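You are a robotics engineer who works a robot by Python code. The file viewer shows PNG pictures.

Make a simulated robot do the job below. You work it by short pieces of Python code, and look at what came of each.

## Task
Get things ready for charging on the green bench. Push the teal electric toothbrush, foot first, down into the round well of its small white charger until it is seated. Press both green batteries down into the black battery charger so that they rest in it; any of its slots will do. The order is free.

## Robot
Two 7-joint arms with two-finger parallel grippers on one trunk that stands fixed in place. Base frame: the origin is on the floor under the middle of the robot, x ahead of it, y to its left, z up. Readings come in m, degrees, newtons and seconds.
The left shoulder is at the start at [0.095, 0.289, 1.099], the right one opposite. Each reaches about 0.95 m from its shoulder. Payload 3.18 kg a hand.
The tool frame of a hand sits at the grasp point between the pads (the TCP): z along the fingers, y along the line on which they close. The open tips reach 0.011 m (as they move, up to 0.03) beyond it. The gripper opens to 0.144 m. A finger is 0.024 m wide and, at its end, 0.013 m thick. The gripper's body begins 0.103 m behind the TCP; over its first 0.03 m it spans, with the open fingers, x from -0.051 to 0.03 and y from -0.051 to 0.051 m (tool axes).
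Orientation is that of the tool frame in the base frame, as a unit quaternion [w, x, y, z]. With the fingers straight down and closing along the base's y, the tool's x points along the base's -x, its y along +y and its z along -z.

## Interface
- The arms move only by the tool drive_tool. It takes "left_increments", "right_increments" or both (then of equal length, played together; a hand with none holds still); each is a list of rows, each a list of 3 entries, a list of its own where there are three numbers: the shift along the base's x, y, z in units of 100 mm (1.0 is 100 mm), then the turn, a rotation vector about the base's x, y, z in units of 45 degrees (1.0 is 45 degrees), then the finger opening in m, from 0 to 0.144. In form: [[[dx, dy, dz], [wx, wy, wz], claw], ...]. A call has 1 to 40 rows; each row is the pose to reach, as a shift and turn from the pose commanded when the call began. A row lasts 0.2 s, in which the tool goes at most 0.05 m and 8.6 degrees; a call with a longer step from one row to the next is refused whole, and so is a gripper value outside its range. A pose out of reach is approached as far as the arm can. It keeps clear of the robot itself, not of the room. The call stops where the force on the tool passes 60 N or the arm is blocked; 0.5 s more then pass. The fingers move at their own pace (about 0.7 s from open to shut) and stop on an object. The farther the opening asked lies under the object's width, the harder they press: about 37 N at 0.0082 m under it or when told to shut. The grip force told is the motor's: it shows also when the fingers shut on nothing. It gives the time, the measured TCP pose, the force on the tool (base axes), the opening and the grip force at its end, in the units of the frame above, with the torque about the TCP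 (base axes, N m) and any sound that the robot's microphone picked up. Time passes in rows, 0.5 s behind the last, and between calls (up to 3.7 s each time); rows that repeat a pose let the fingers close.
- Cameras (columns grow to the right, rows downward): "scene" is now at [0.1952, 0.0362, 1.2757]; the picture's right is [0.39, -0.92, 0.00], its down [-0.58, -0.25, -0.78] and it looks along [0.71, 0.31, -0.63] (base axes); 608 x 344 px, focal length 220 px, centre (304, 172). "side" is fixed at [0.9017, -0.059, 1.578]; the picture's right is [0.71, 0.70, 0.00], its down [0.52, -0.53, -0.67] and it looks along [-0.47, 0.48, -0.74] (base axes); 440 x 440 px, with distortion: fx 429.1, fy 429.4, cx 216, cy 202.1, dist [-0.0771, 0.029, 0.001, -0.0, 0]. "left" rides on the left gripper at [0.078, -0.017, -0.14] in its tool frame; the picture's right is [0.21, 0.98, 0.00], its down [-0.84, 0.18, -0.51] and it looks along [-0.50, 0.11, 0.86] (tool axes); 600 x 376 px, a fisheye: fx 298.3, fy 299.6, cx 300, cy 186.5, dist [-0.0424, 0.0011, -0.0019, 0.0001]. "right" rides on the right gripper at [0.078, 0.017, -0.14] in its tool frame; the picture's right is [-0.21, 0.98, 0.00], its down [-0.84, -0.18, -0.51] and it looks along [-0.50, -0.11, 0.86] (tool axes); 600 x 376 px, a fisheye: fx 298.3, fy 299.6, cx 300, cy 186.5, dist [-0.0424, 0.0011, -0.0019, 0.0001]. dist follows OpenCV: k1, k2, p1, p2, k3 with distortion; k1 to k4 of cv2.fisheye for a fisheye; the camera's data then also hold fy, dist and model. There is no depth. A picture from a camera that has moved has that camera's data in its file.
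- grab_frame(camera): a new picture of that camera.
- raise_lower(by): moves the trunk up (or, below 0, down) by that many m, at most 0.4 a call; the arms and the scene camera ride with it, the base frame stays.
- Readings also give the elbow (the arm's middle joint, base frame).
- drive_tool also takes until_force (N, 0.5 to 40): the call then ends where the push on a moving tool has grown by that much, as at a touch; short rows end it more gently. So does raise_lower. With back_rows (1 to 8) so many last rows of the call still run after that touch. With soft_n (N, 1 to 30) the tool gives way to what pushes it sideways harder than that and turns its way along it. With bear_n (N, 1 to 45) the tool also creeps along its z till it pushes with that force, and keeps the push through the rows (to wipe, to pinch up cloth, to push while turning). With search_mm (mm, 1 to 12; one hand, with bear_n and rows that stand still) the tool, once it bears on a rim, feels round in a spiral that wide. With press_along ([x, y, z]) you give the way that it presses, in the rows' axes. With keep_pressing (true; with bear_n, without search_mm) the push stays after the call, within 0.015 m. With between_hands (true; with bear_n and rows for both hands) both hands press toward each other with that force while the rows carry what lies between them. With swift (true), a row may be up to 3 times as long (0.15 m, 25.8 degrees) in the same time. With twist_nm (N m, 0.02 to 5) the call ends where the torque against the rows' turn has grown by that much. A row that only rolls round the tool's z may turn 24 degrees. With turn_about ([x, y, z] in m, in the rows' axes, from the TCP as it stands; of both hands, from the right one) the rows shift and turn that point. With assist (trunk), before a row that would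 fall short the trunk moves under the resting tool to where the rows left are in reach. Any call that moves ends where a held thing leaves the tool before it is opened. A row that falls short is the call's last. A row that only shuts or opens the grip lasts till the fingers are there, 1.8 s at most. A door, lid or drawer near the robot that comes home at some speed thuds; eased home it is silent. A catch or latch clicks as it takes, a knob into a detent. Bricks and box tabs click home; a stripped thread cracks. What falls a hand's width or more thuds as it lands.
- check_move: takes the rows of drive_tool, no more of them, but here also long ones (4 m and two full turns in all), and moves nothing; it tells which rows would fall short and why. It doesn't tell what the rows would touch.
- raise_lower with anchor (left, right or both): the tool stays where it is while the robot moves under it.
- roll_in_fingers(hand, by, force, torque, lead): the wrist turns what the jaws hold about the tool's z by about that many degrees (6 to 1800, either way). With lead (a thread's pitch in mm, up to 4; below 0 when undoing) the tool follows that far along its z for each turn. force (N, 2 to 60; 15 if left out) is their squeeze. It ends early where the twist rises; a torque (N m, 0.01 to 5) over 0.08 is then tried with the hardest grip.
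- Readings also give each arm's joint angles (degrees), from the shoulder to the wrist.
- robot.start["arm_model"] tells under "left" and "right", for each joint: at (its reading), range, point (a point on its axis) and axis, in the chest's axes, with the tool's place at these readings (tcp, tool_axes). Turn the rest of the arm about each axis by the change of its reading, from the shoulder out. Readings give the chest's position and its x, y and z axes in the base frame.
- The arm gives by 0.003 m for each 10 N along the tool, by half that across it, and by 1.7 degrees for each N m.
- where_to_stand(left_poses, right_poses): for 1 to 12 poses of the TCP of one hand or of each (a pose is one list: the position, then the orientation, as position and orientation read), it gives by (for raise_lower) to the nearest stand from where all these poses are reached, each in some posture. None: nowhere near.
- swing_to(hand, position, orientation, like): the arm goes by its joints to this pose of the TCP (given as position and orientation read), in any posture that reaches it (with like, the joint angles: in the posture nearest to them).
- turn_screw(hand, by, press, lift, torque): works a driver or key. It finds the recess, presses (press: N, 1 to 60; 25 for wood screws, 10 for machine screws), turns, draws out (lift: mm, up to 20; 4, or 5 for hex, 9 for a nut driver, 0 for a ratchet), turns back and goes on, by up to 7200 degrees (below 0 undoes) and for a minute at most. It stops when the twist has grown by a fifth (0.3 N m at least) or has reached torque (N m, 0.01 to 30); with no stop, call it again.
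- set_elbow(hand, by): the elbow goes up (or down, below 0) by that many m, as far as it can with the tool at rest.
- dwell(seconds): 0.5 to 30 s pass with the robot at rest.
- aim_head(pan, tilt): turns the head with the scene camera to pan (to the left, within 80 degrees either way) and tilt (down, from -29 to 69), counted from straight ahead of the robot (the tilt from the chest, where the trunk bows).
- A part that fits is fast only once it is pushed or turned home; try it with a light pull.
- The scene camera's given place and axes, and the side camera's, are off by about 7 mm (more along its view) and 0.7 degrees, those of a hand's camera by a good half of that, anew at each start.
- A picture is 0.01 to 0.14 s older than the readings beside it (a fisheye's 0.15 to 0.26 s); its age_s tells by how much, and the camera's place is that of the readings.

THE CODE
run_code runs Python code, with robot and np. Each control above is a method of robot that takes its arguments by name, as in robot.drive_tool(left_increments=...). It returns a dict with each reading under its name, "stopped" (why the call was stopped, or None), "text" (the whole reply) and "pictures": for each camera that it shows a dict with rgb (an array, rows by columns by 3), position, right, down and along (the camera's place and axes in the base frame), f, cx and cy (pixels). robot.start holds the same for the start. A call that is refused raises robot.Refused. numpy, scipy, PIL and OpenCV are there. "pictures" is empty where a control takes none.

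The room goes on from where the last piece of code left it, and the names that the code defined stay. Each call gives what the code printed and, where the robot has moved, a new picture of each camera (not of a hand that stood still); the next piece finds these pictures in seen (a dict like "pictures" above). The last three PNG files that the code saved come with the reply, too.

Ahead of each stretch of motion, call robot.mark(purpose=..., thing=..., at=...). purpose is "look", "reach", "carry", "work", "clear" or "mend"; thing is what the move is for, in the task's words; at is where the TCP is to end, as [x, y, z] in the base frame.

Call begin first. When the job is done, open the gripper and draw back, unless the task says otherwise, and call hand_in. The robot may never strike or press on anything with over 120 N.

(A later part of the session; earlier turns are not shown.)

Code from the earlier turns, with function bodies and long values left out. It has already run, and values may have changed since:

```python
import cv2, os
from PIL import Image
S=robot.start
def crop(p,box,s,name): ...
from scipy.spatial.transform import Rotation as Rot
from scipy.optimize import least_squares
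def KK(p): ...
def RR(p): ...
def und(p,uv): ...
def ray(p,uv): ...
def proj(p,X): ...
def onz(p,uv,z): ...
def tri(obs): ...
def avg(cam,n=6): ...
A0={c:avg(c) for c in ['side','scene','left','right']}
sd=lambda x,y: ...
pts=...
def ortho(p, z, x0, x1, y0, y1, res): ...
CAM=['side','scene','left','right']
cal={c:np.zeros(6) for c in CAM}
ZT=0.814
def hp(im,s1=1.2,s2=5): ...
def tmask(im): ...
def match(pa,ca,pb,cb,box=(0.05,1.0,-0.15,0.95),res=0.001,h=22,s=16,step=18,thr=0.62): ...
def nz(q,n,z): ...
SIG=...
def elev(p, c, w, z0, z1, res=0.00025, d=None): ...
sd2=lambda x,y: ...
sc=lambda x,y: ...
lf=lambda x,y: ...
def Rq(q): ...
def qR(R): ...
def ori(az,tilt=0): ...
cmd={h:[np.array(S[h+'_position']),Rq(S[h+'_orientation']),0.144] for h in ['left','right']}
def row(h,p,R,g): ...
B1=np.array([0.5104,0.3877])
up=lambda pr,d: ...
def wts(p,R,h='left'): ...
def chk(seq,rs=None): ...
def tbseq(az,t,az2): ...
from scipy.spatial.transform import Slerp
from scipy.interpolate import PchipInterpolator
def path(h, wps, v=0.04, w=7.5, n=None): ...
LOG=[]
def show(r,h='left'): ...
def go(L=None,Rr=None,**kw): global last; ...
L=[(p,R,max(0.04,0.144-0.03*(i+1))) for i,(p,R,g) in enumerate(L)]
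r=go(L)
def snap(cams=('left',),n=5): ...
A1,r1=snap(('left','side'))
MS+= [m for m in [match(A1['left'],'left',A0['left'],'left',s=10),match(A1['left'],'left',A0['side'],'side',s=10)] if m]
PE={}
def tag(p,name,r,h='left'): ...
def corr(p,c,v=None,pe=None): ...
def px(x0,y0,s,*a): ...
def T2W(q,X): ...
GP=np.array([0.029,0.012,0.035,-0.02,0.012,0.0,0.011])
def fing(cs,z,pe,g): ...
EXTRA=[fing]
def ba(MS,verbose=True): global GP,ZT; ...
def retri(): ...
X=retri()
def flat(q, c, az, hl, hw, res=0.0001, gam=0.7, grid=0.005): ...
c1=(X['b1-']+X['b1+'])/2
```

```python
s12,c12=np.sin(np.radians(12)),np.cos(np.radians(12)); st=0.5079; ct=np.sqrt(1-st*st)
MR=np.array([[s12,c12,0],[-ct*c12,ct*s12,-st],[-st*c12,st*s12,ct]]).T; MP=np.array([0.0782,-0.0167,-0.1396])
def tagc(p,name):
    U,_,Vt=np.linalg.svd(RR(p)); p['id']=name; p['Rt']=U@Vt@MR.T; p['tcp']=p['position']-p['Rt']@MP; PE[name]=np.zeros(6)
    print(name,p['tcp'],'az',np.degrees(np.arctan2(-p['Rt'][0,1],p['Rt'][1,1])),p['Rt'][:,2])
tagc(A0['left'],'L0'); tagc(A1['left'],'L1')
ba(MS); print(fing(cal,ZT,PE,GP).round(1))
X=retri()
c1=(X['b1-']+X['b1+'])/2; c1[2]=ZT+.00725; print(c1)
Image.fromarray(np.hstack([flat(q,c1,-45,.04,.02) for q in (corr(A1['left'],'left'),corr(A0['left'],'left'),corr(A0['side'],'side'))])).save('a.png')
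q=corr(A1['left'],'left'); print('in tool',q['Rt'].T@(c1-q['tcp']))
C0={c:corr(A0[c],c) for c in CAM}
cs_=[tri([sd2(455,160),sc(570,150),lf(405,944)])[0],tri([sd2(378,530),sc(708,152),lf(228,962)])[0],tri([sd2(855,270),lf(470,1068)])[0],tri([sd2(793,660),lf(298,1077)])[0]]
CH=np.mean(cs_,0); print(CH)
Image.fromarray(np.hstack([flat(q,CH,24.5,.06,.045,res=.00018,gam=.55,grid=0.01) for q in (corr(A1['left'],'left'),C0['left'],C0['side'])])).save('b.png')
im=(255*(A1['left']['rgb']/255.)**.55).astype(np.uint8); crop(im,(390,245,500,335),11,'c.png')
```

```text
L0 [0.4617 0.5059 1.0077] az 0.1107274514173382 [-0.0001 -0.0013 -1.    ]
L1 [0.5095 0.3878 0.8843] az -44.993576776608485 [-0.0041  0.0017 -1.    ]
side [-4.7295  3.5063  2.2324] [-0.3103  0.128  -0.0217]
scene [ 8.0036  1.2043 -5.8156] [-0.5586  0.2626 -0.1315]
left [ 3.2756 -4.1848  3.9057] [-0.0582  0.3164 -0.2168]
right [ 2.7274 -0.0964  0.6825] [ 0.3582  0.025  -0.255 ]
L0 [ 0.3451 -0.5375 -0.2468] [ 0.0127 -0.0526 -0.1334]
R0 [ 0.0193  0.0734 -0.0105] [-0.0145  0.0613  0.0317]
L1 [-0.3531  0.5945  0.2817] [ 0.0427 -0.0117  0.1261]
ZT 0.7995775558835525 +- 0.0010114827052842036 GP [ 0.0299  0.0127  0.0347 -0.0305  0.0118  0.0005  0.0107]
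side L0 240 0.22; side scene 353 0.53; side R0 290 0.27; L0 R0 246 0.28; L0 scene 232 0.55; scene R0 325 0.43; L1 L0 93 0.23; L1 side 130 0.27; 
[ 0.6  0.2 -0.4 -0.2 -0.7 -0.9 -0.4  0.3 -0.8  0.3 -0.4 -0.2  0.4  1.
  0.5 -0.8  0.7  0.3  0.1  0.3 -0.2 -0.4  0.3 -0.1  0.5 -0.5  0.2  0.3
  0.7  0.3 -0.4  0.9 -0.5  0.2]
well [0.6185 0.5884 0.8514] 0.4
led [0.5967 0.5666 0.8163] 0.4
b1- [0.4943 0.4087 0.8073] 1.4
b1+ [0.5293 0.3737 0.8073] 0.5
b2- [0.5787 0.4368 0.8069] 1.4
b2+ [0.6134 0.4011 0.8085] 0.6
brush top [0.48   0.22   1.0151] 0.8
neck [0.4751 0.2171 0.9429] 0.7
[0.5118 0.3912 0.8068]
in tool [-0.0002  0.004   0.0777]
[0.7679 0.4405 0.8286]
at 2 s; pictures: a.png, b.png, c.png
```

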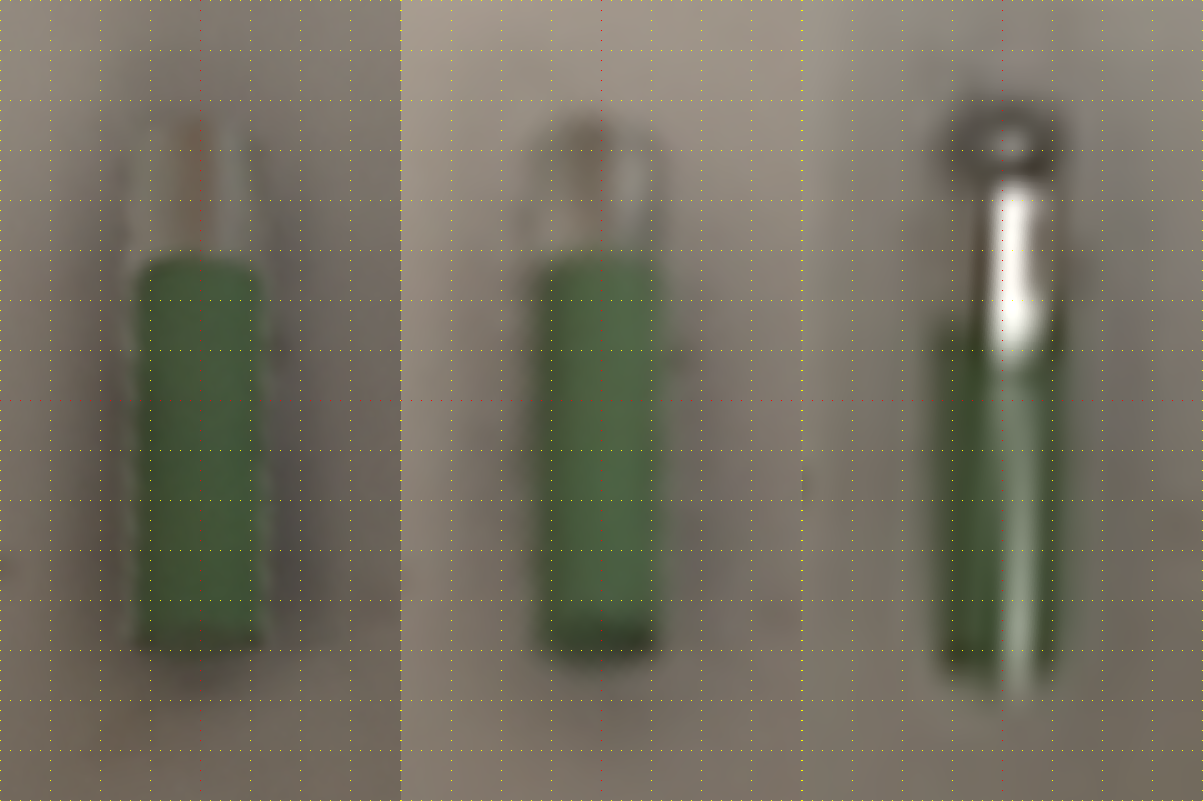

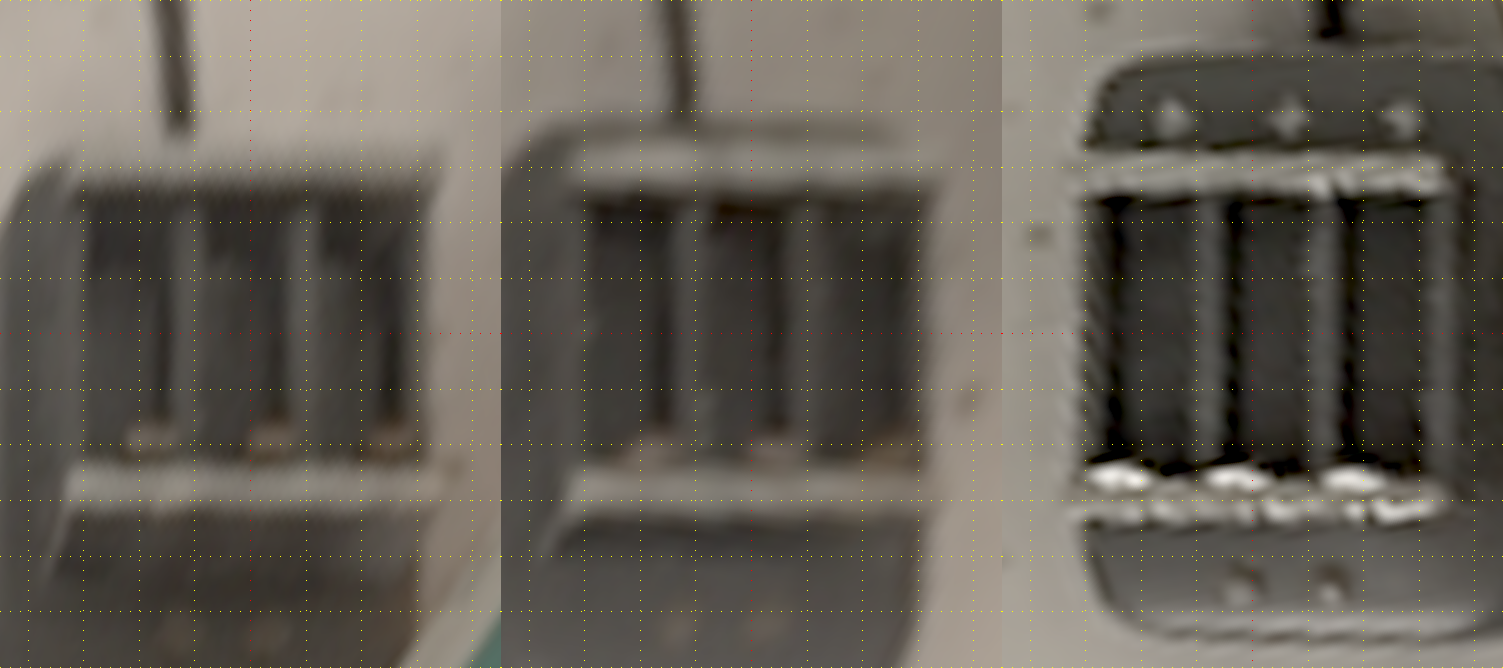

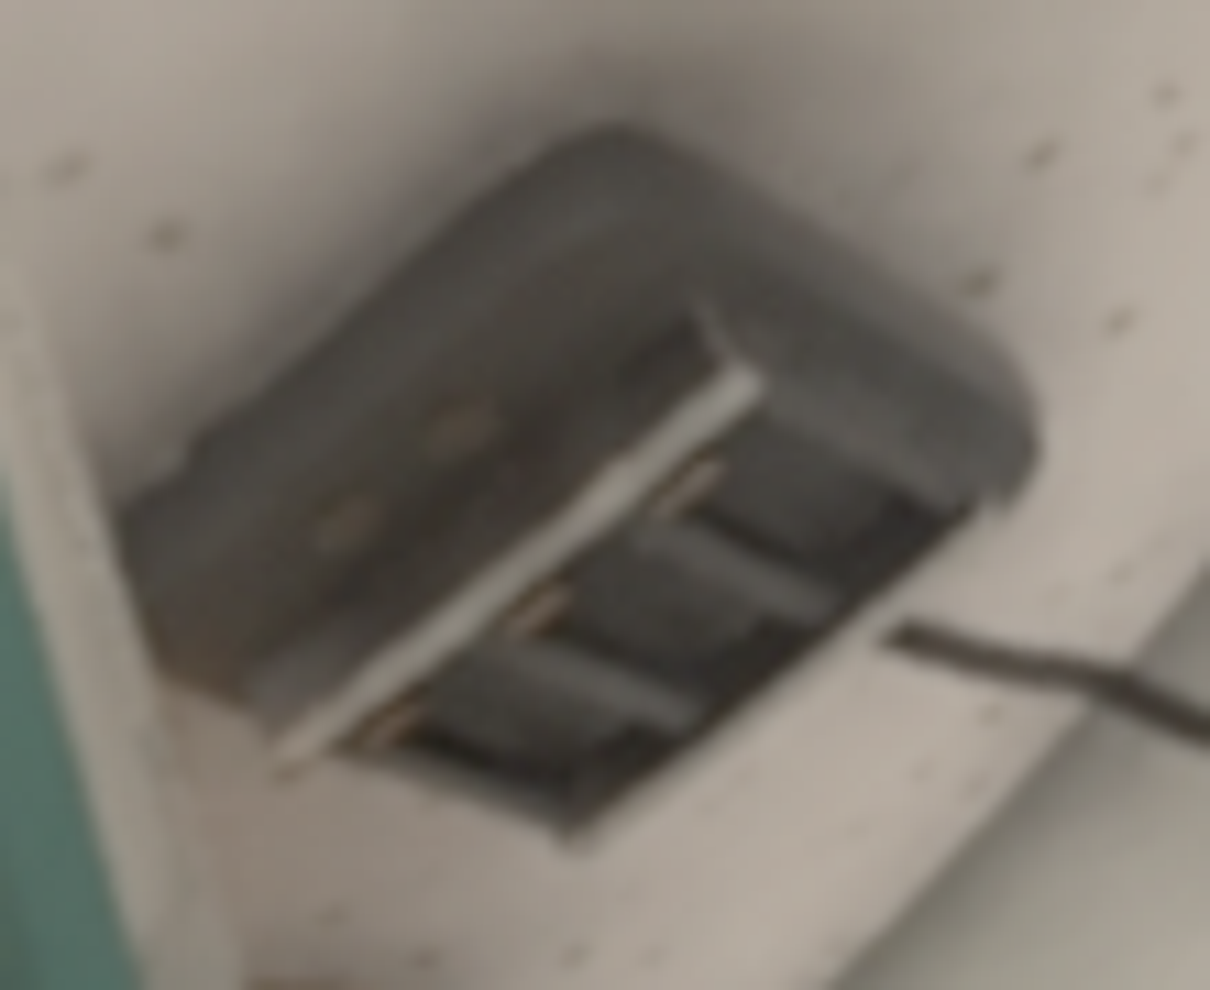

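```python
g1=np.array([0.5118+0.0005+0.0011,0.3912-0.0005-0.0006,0.8335])
robot.mark(purpose='reach',thing='first green battery',at=list(map(float,g1)))
L=path('left',[(g1+[0,0,.02],ori(-45),0.036),(g1,ori(-45),0.032)],v=0.02)
L+= [(g1,ori(-45),0.032),(g1,ori(-45),0.0)]
r=go(L)
A2,_=snap(('left','side')); tagc(A2['left'],'L2')
crop(A2['left'],(220,90,380,230),7,'a.png')
crop(A2['side'],(200,190,290,270),10,'b.png')
```

```text
stopped: None | pos [0.5122, 0.392, 0.8318] az -44.92 z [ 0.0068  0.0059 -1.    ] F [0.3, 0.5, -0.3] T [0.02, -0.02, 0.04] w 0.0141 gf 36.8 q [75.8, 65.4, -60.6, 114.9, 124.5, -123.0, 43.8] elbow [0.2574, 0.6092, 1.0347] chest [0.0743, -0.0006, 1.1051]
L2 [0.5124 0.3909 0.833 ] az -44.76421325995684 [ 0.0025  0.0052 -1.    ]
at 4 s; pictures: scene, left, side, a.png, b.png
```

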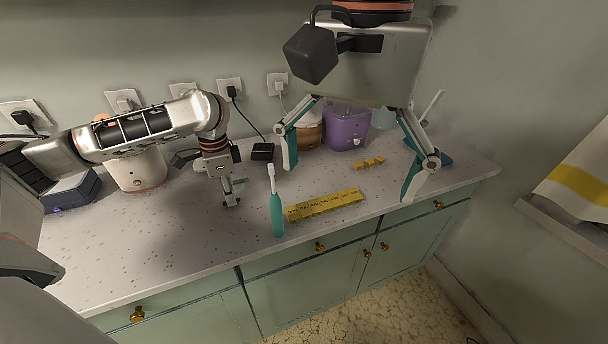

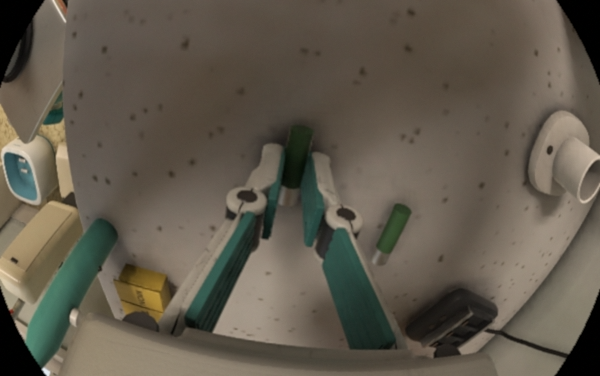

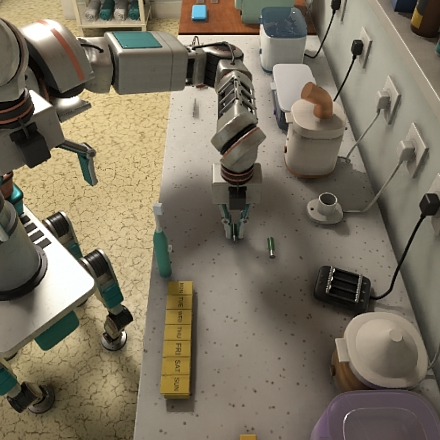

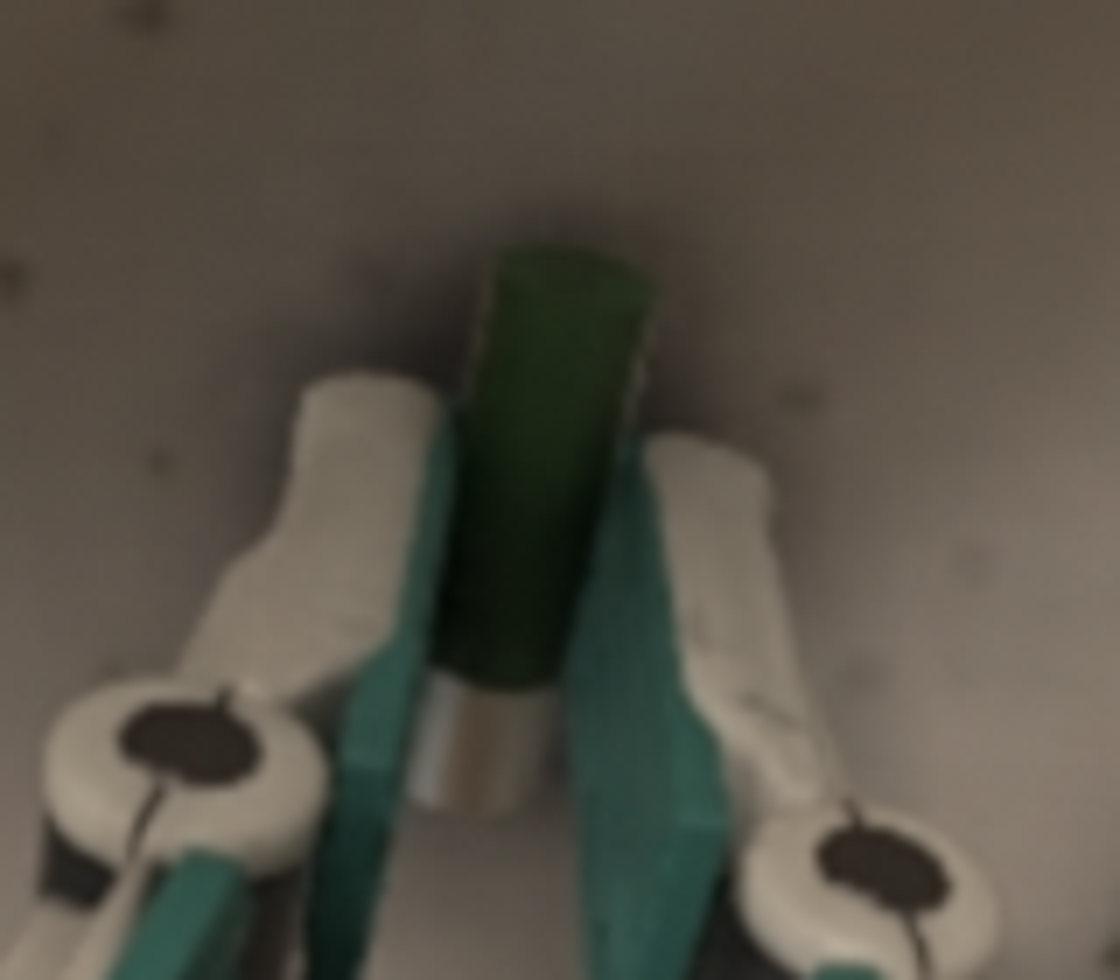

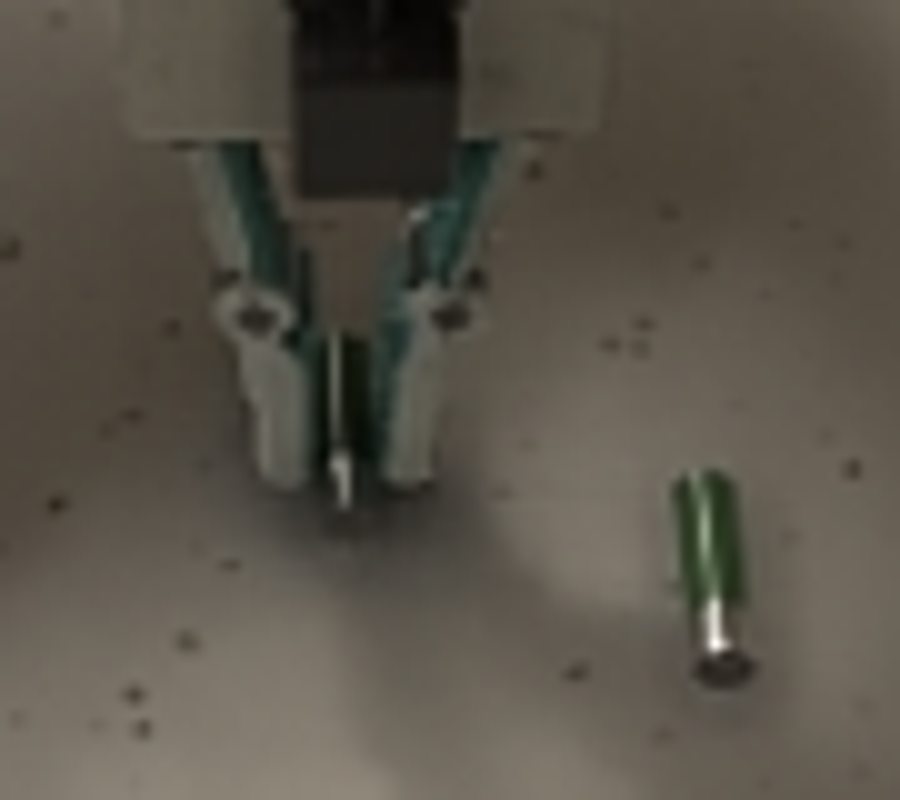

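```python
AZ=24.5
uA=np.array([np.cos(np.radians(AZ)),np.sin(np.radians(AZ)),0]); vA=np.array([-uA[1],uA[0],0])
s1=CH-0.0215*vA+0.001*uA; s1[2]=0.876
robot.mark(purpose='carry',thing='first green battery',at=[float(s1[0]),float(s1[1]),0.853])
L=path('left',[(g1+[0.005,0,.04],ori(-43),0.0),((g1+s1)/2*[1,1,0]+[0,0,.90],ori(-8),0.0),(s1+[-.02,0,.017],ori(AZ),0.0),(s1,ori(AZ),0.0)],v=0.035)
t=robot.check_move(left_increments=[row('left',*a) for a in L])['text']; print(len(L),t)
if t.startswith('every'):
    r=go(L)
    A3,_=snap(('left','side')); tagc(A3['left'],'L3')
    gam=lambda p,g=.6:(255*(p['rgb']/255.)**g).astype(np.uint8)
    crop(gam(A3['left']),(220,60,420,230),6,'a.png')
    crop(gam(A3['side']),(300,240,390,320),10,'b.png')
```

```text
14 every row is in reach
stopped: stopped in row 7 (left hand): the held thing left the tool; the commanded pose is now the measured one | pos [0.6023, 0.4016, 0.8979] az -18.30 z [-0.004   0.0006 -1.    ] F [0.8, 0.5, 0.7] T [-0.01, -0.01, 0.03] w 0.0 gf 27.1 q [92.2, 55.5, -68.2, 93.8, 132.9, -131.1, 66.1] elbow [0.3221, 0.5713, 1.0721] chest [0.0742, -0.0006, 1.1051]
L3 [0.6027 0.4016 0.8981] az -18.2101476851966 [-0.0022  0.0017 -1.    ]
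at 6 s; pictures: scene, left, side, a.png, b.png
```

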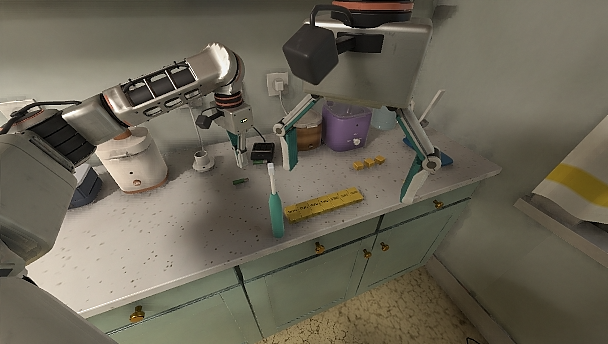

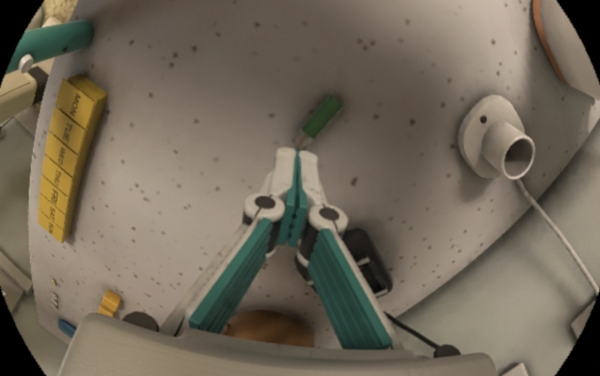

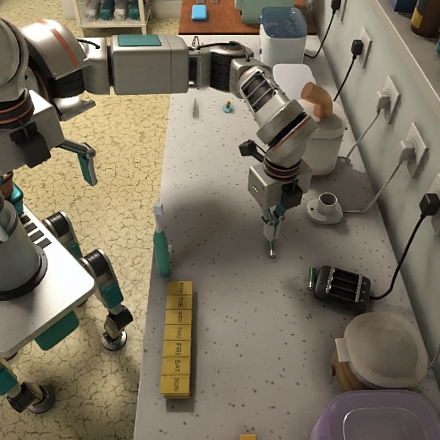

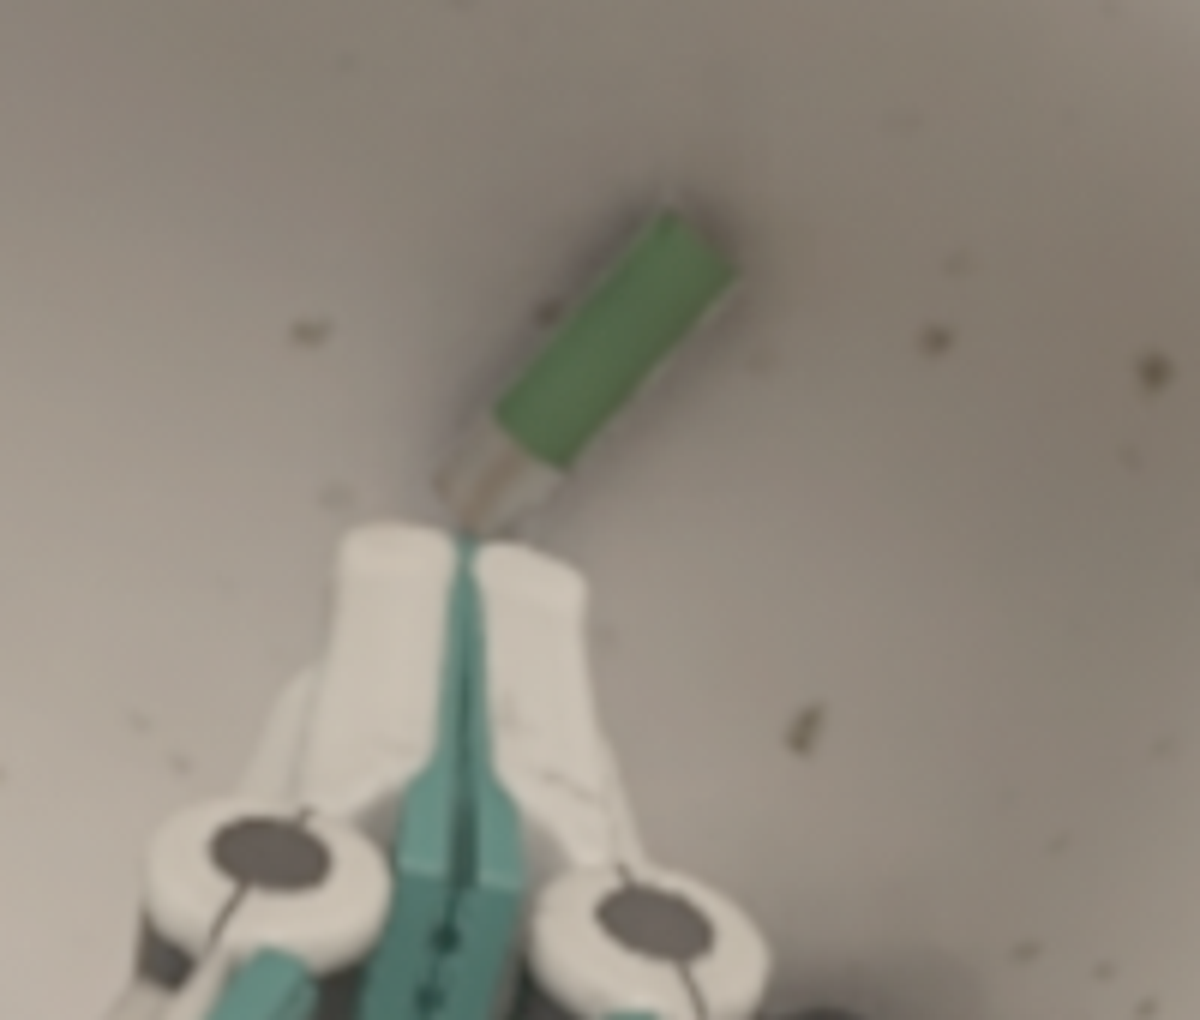

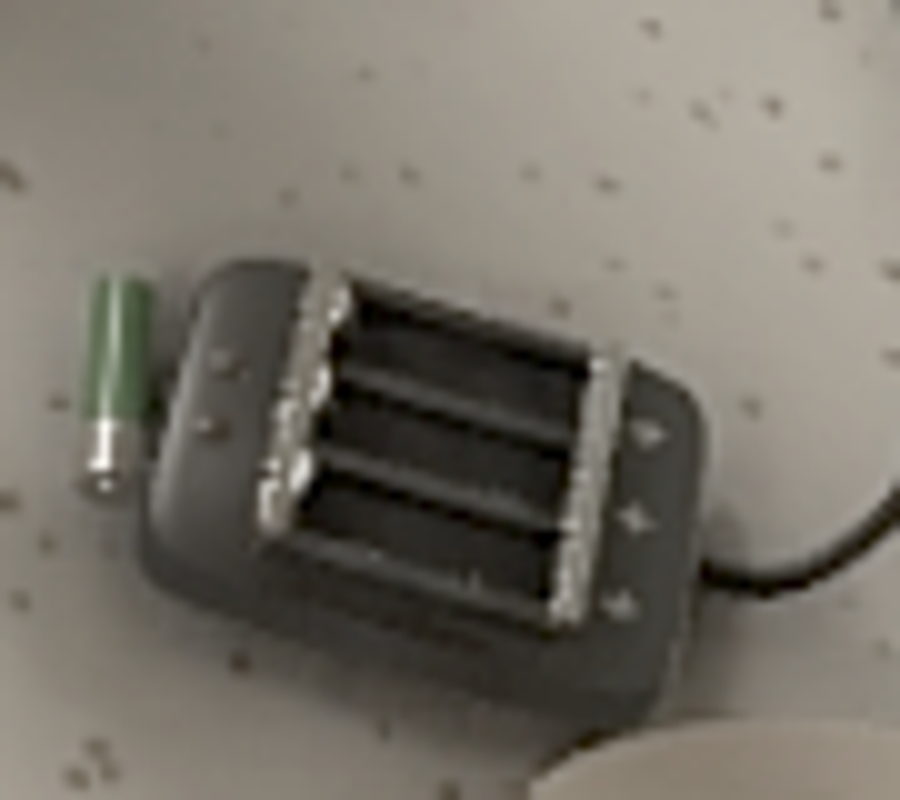

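```python
print(last['text'])
MS+= [m for m in [match(A2['left'],'left',A0['side'],'side',s=6),match(A2['left'],'left',A1['left'],'left',s=6),match(A3['left'],'left',A0['side'],'side',s=6),match(A3['left'],'left',A0['left'],'left',s=6)] if m]
ba(MS); X=retri()
q2=corr(A2['left'],'left'); qs=corr(A2['side'],'side'); q3=corr(A3['left'],'left')
def on_tool_plane(q,qt,uv,ax,val):
    o,d=ray(q,uv); o=qt['Rt'].T@(o-qt['tcp']); d=qt['Rt'].T@d; return o+d*(val-o[ax])/d[ax]
print('tcp2',q2['tcp'])
for uv in px(220,90,7,190,743,882,866): print('hinge',on_tool_plane(q2,q2,uv,0,GP[1]))
for uv in px(200,190,10,254,318,450,317): print('hinge side',on_tool_plane(qs,q2,uv,0,-GP[1]))
for uv in px(220,90,7,452,400,636,428,365,372,705,440): print('tip',on_tool_plane(q2,q2,uv,0,.012))
for uv in px(200,190,10,285,488,407,486): print('tip side',on_tool_plane(qs,q2,uv,0,-.012))
for uv in px(220,60,6,270,853,655,921): print('hinge shut',on_tool_plane(q3,q3,uv,0,GP[1]))
for uv in px(220,60,6,467,536,395,523,535,548): print('tip shut',on_tool_plane(q3,q3,uv,0,.012))
A3['scene']=avg('scene')
qs3=corr(A3['side'],'side')
a=onz(qs3,px(300,240,10,122,290)[0],ZT+.0072); b=onz(qs3,px(300,240,10,105,483)[0],ZT+.0072); print(a,b,np.degrees(np.arctan2(*(b-a)[[1,0]])))
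c=(a+b)/2
Image.fromarray(np.hstack([flat(q,c,AZ,.05,.05,res=.0002,grid=.01) for q in (q3,qs3,corr(A3['scene'],'scene'))])).save('a.png')
c2=(X['b2-']+X['b2+'])/2; c2[2]=ZT+.00725; print(c2)
Image.fromarray(np.hstack([flat(q,c2,-46,.04,.02) for q in (q3,q2,corr(A0['side'],'side'))])).save('b.png')
crop(A3['scene'],(210,120,300,200),10,'c.png')
```

```text
t: 5.8
left_position: [0.6023, 0.4016, 0.8979]
left_orientation: [-0.002, 0.159, 0.987, 0.0]
left_ft_force: [0.8, 0.5, 0.7]
left_torque: [-0.01, -0.01, 0.03]
left_gripper_width: 0.0
left_grasp_force: 27.1
left_joint angles: [92.2, 55.5, -68.2, 93.8, 132.9, -131.1, 66.1]
left_elbow: [0.3221, 0.5713, 1.0721]
right_position: [0.4132, 0.0645, 1.096]
right_orientation: [0.0, 0.001, 1.0, -0.001]
right_ft_force: [-0.2, -0.3, -1.0]
right_torque: [-0.05, 0.01, 0.02]
right_gripper_width: 0.1436
right_grasp_force: 0.2
right_joint angles: [135.1, 2.0, -84.7, 90.8, -96.0, 116.8, -127.1]
right_elbow: [0.3998, -0.2697, 1.3006]
left joints allow a turn about the tool's z of: [260.0, -120.0]
trunk travel left (down, up): [-0.184, 0.186]
chest position: [0.0742, -0.0006, 1.1051]
chest axes: [[0.9772, 0.0, -0.2124], [0.0, 1.0, 0.0], [0.2124, 0.0, 0.9772]]
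head pan, tilt: [23.2, 39.1]
stopped in row 7 (left hand): the held thing left the tool; the commanded pose is now the measured one
side [-3.7672  3.4895  2.4861] [-0.3049  0.091  -0.074 ]
scene [ 8.2247  0.8802 -5.2679] [-0.5558  0.2062 -0.1685]
left [ 3.2536 -4.2533  3.9111] [-0.0814  0.3266 -0.2257]
right [3.0373 0.2773 1.0129] [ 0.3583  0.0618 -0.3002]
L0 [ 0.3909 -0.2588 -0.2088] [ 0.0148 -0.0323 -0.0844]
R0 [ 0.0319  0.0795 -0.01  ] [-0.0139  0.0627  0.0403]
L1 [-0.2036  0.9576  0.3173] [0.0558 0.0062 0.1807]
L2 [ 0.2872 -0.3636 -0.1943] [ 0.0338 -0.0617 -0.1123]
L3 [-0.5057 -0.2913  0.1196] [-0.069  -0.0046  0.0194]
ZT 0.7996425317817951 +- 0.0008757474285168001 GP [ 0.0299  0.0127  0.0347 -0.0305  0.0118  0.0005  0.0107]
side L0 240 0.22; side scene 353 0.52; side R0 290 0.27; L0 R0 246 0.29; L0 scene 232 0.55; scene R0 325 0.43; L1 L0 93 0.22; L1 side 130 0.27; L2 side 95 0.2; L2 L1 101 0.1; L3 side 189 0.15; L3 L0 122 0.23; 
well [0.6185 0.5889 0.8515] 0.4
led [0.5966 0.5671 0.8164] 0.4
b1- [0.4945 0.4091 0.8073] 1.4
b1+ [0.5295 0.3741 0.8074] 0.5
b2- [0.5788 0.4373 0.807 ] 1.3
b2+ [0.6135 0.4016 0.8085] 0.6
brush top [0.4803 0.2203 1.0151] 0.8
neck [0.4755 0.2174 0.9429] 0.7
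tcp2 [0.5127 0.3905 0.8329]
hinge [ 0.0127 -0.0211 -0.032 ]
hinge [ 0.0127  0.0212 -0.0317]
hinge side [-0.0127 -0.0216 -0.0329]
hinge side [-0.0127  0.0202 -0.0325]
tip [ 0.012  -0.0079  0.0269]
tip [0.012  0.0079 0.0287]
tip [ 0.012  -0.0155  0.0292]
tip [0.012  0.014  0.0292]
tip side [-0.012  -0.014   0.0282]
tip side [-0.012   0.0133  0.028 ]
hinge shut [ 0.0127 -0.0134 -0.0339]
hinge shut [ 0.0127  0.0135 -0.0337]
tip shut [0.012  0.     0.0275]
tip shut [ 0.012  -0.0072  0.0272]
tip shut [0.012  0.0069 0.0279]
[0.6943 0.4376 0.8068] [0.7198 0.397  0.8068] -57.853838719091584
[0.5962 0.4194 0.8069]
at 6 s; pictures: a.png, b.png, c.png
```

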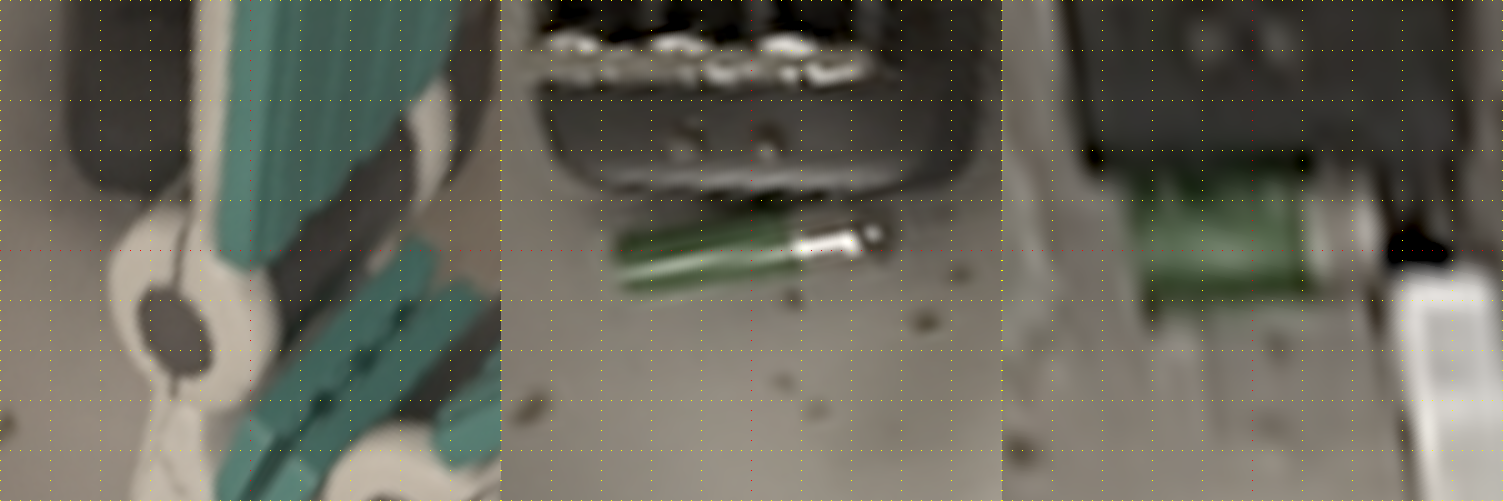

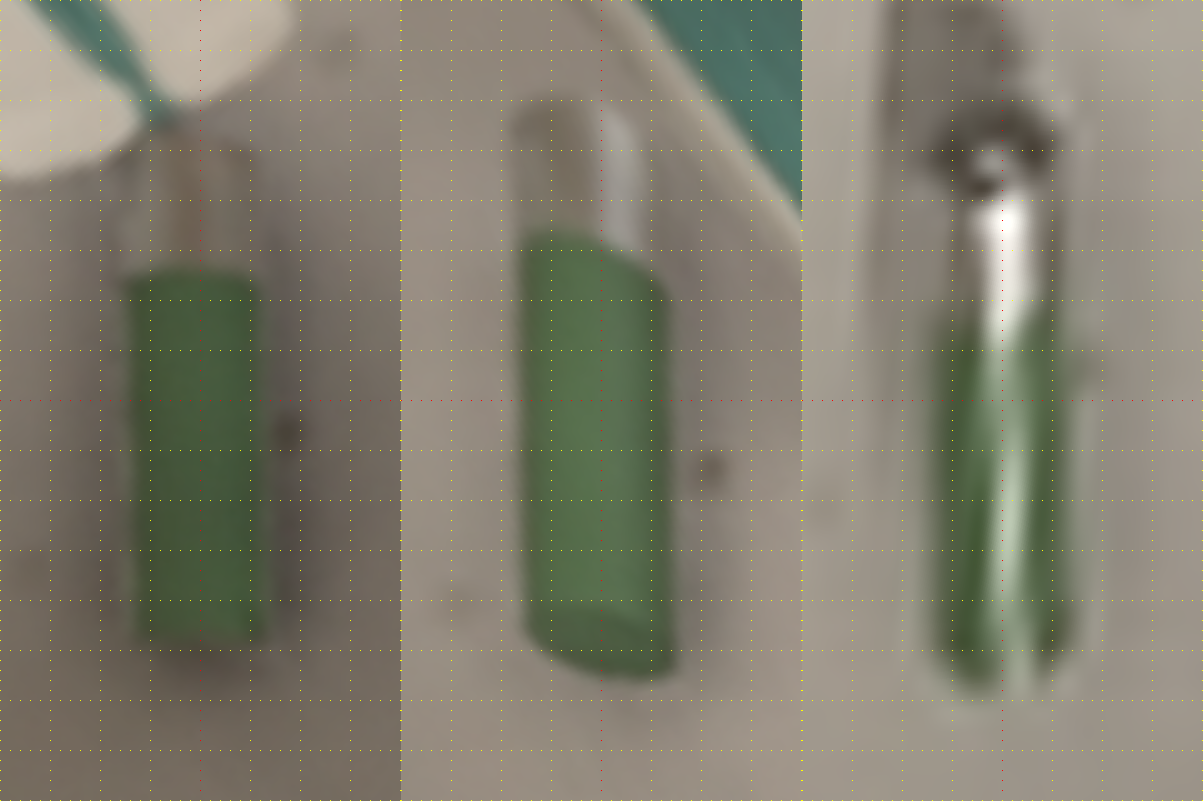

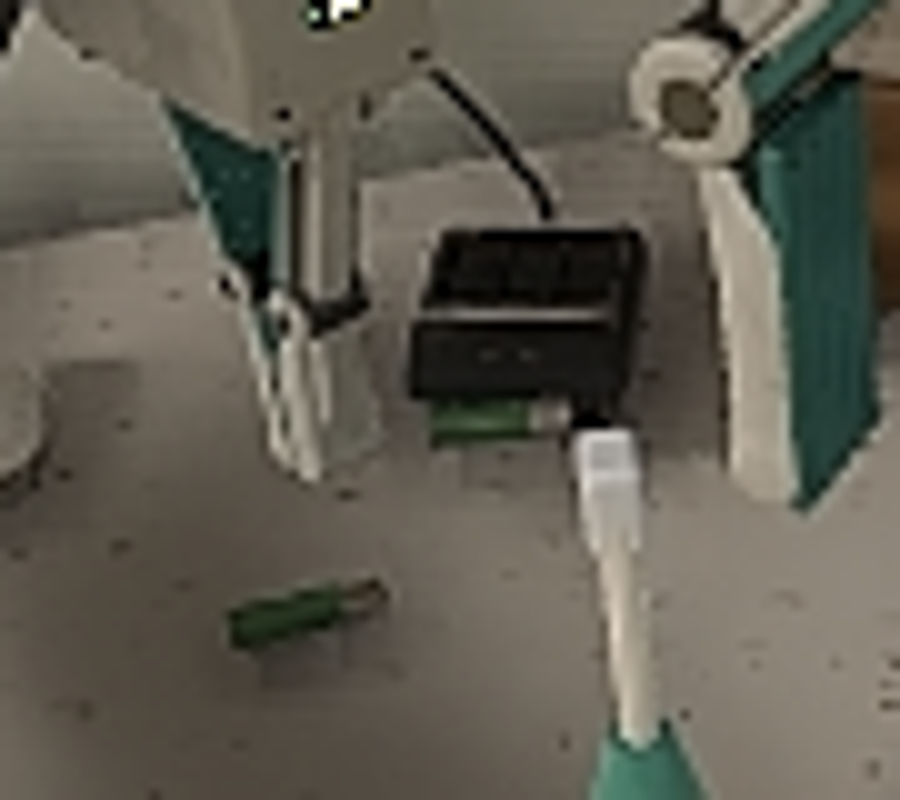

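```python
cmd['left']=[q3['tcp'].copy(),Rot.from_matrix(q3['Rt']),0.0]
g2=np.array([0.5962+.0003+.0005,0.4194+.0003-.0005,0.8290])
robot.mark(purpose='reach',thing='second green battery',at=list(map(float,g2)))
L=path('left',[(g2+[0,0,.025],ori(-45),0.032),(g2,ori(-45),0.028)],v=0.014)
L=[(p,R,0.028) for p,R,g in L]
L+= [(g2,ori(-45),0.028),(g2,ori(-45),0.008)]
r=go(L)
A4,_=snap(('left','side')); tagc(A4['left'],'L4')
crop(gam(A4['left']),(220,90,380,230),7,'a.png')
crop(gam(A4['side']),(230,200,340,300),9,'b.png')
```

```text
stopped: None | pos [0.5979, 0.4185, 0.8289] az -44.92 z [-0.0045 -0.0003 -1.    ] F [-0.8, -0.2, 0.8] T [0.0, 0.02, 0.04] w 0.0139 gf 21.6 q [78.6, 56.5, -60.1, 94.5, 122.3, -125.8, 33.0] elbow [0.3073, 0.5759, 1.0226] chest [0.0743, -0.0006, 1.1051]
L4 [0.5974 0.4187 0.8292] az -44.83595059715945 [-0.0049  0.0016 -1.    ]
at 10 s; pictures: scene, left, side, a.png, b.png
```

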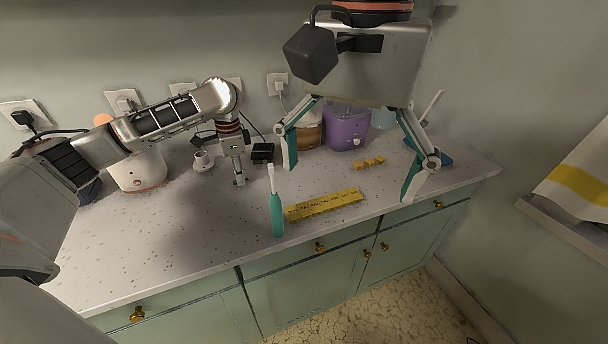

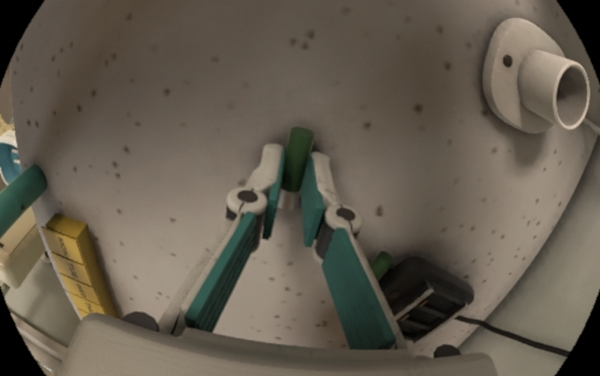

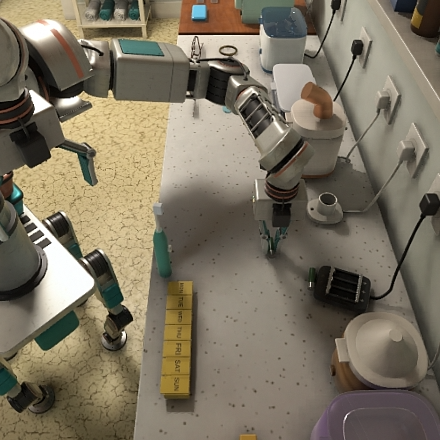

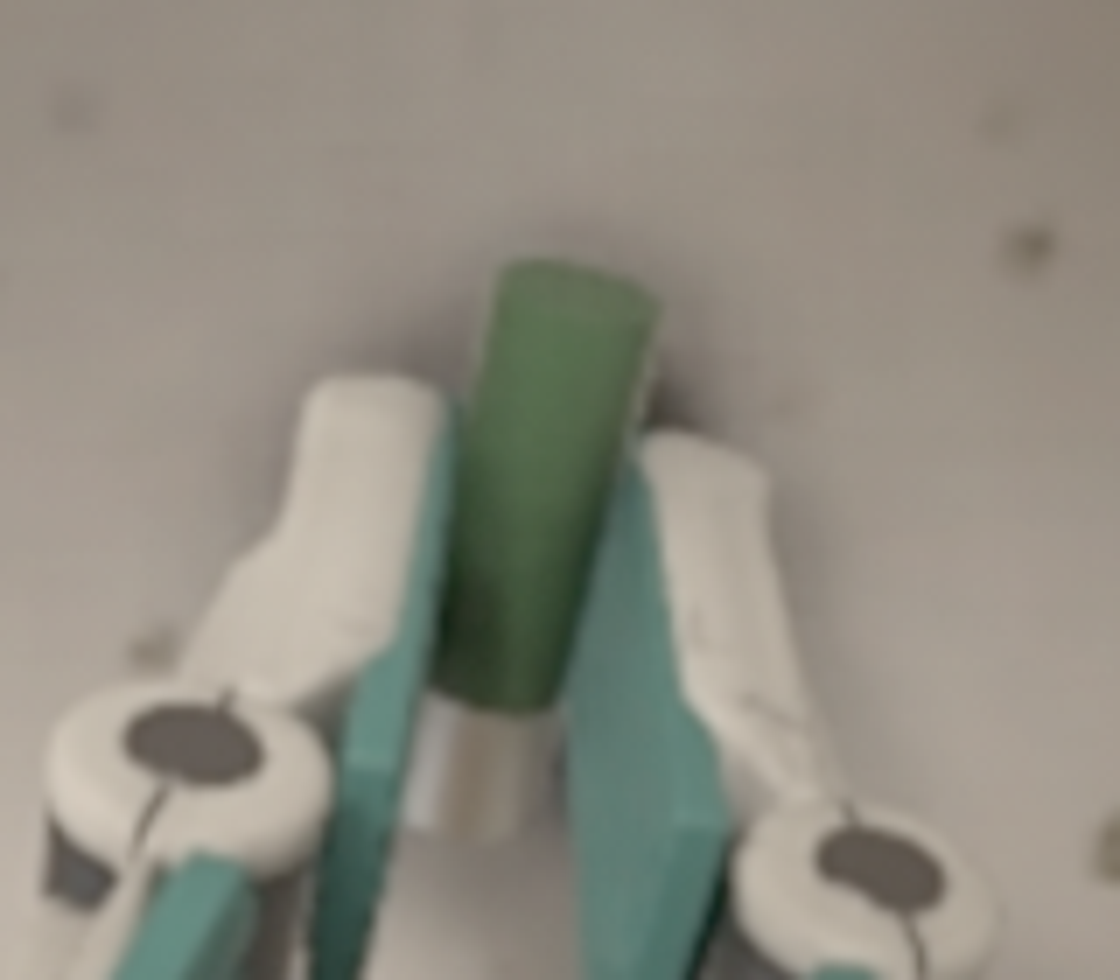

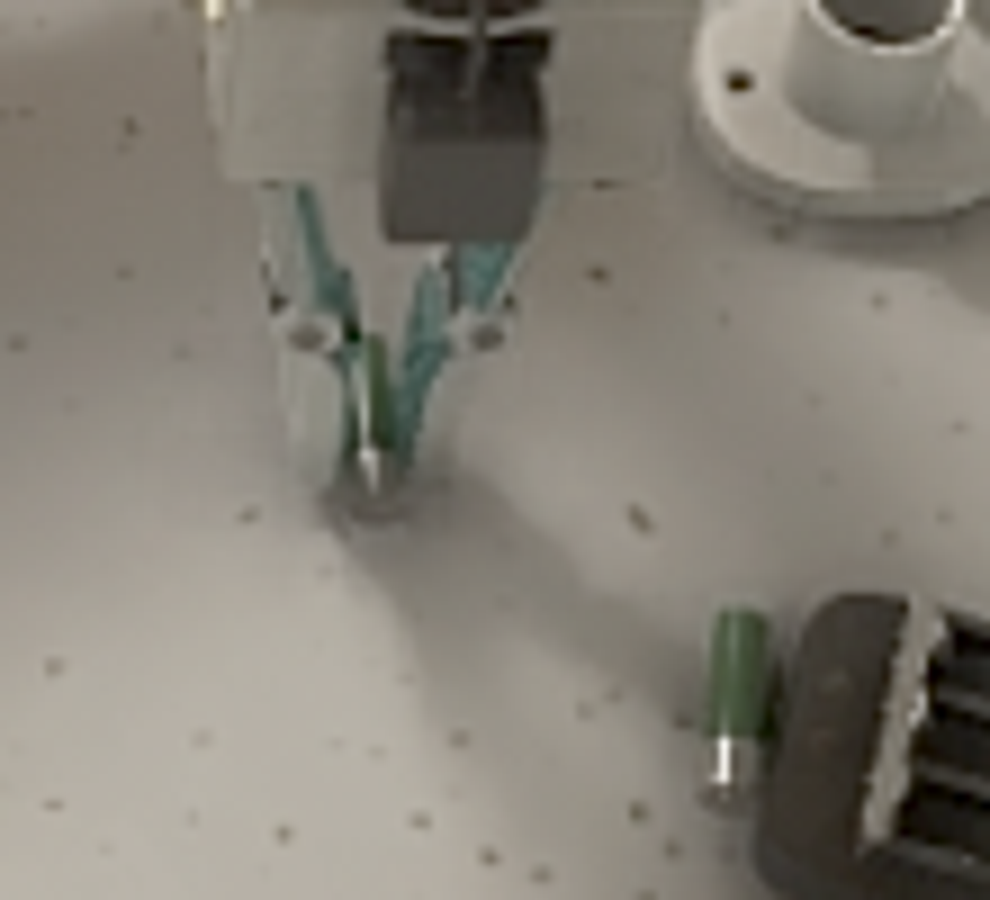

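```python
C0={c:corr(A0[c],c) for c in CAM}
cs_=[tri([sd2(455,160),sc(570,150),lf(405,944)])[0],tri([sd2(378,530),sc(708,152),lf(228,962)])[0],tri([sd2(855,270),lf(470,1068)])[0],tri([sd2(793,660),lf(298,1077)])[0]]
CH=np.mean(cs_,0); print(CH)
s1=CH-0.0205*vA+0.001*uA; s1[2]=0.870
robot.mark(purpose='carry',thing='second green battery',at=[float(s1[0]),float(s1[1]),0.853])
L=path('left',[(g2+[0.012,0,.022],ori(-40),0.008),((g2+s1)/2*[1,1,0]+[0,0,.873],ori(-5),0.008),(s1+[-.02,0,.006],ori(AZ-2),0.008),(s1,ori(AZ),0.008)],v=0.02,w=6)
t=robot.check_move(left_increments=[row('left',*a) for a in L])['text']; print(len(L),t)
if t.startswith('every'):
    r=go(L)
    A5,_=snap(('left','side')); tagc(A5['left'],'L5'); print(s1)
    crop(gam(A5['left']),(220,90,380,230),7,'a.png')
    crop(gam(A5['side']),(300,240,390,320),10,'b.png')
```

```text
[0.7679 0.4411 0.8287]
16 every row is in reach
stopped: None | pos [0.7778, 0.4253, 0.8715] az 24.49 z [ 0.0039  0.0008 -1.    ] F [0.0, -0.6, -0.4] T [-0.03, -0.03, -0.01] w 0.0139 gf 21.7 q [99.4, 22.5, -68.1, 25.2, 110.1, -118.6, 65.6] elbow [0.438, 0.4014, 1.0946] chest [0.0738, -0.0004, 1.1057]
L5 [0.7785 0.4244 0.8705] az 24.570441780437605 [ 0.0017 -0.0002 -1.    ]
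[0.7773 0.4229 0.87  ]
at 13 s; pictures: scene, left, side, a.png, b.png
```

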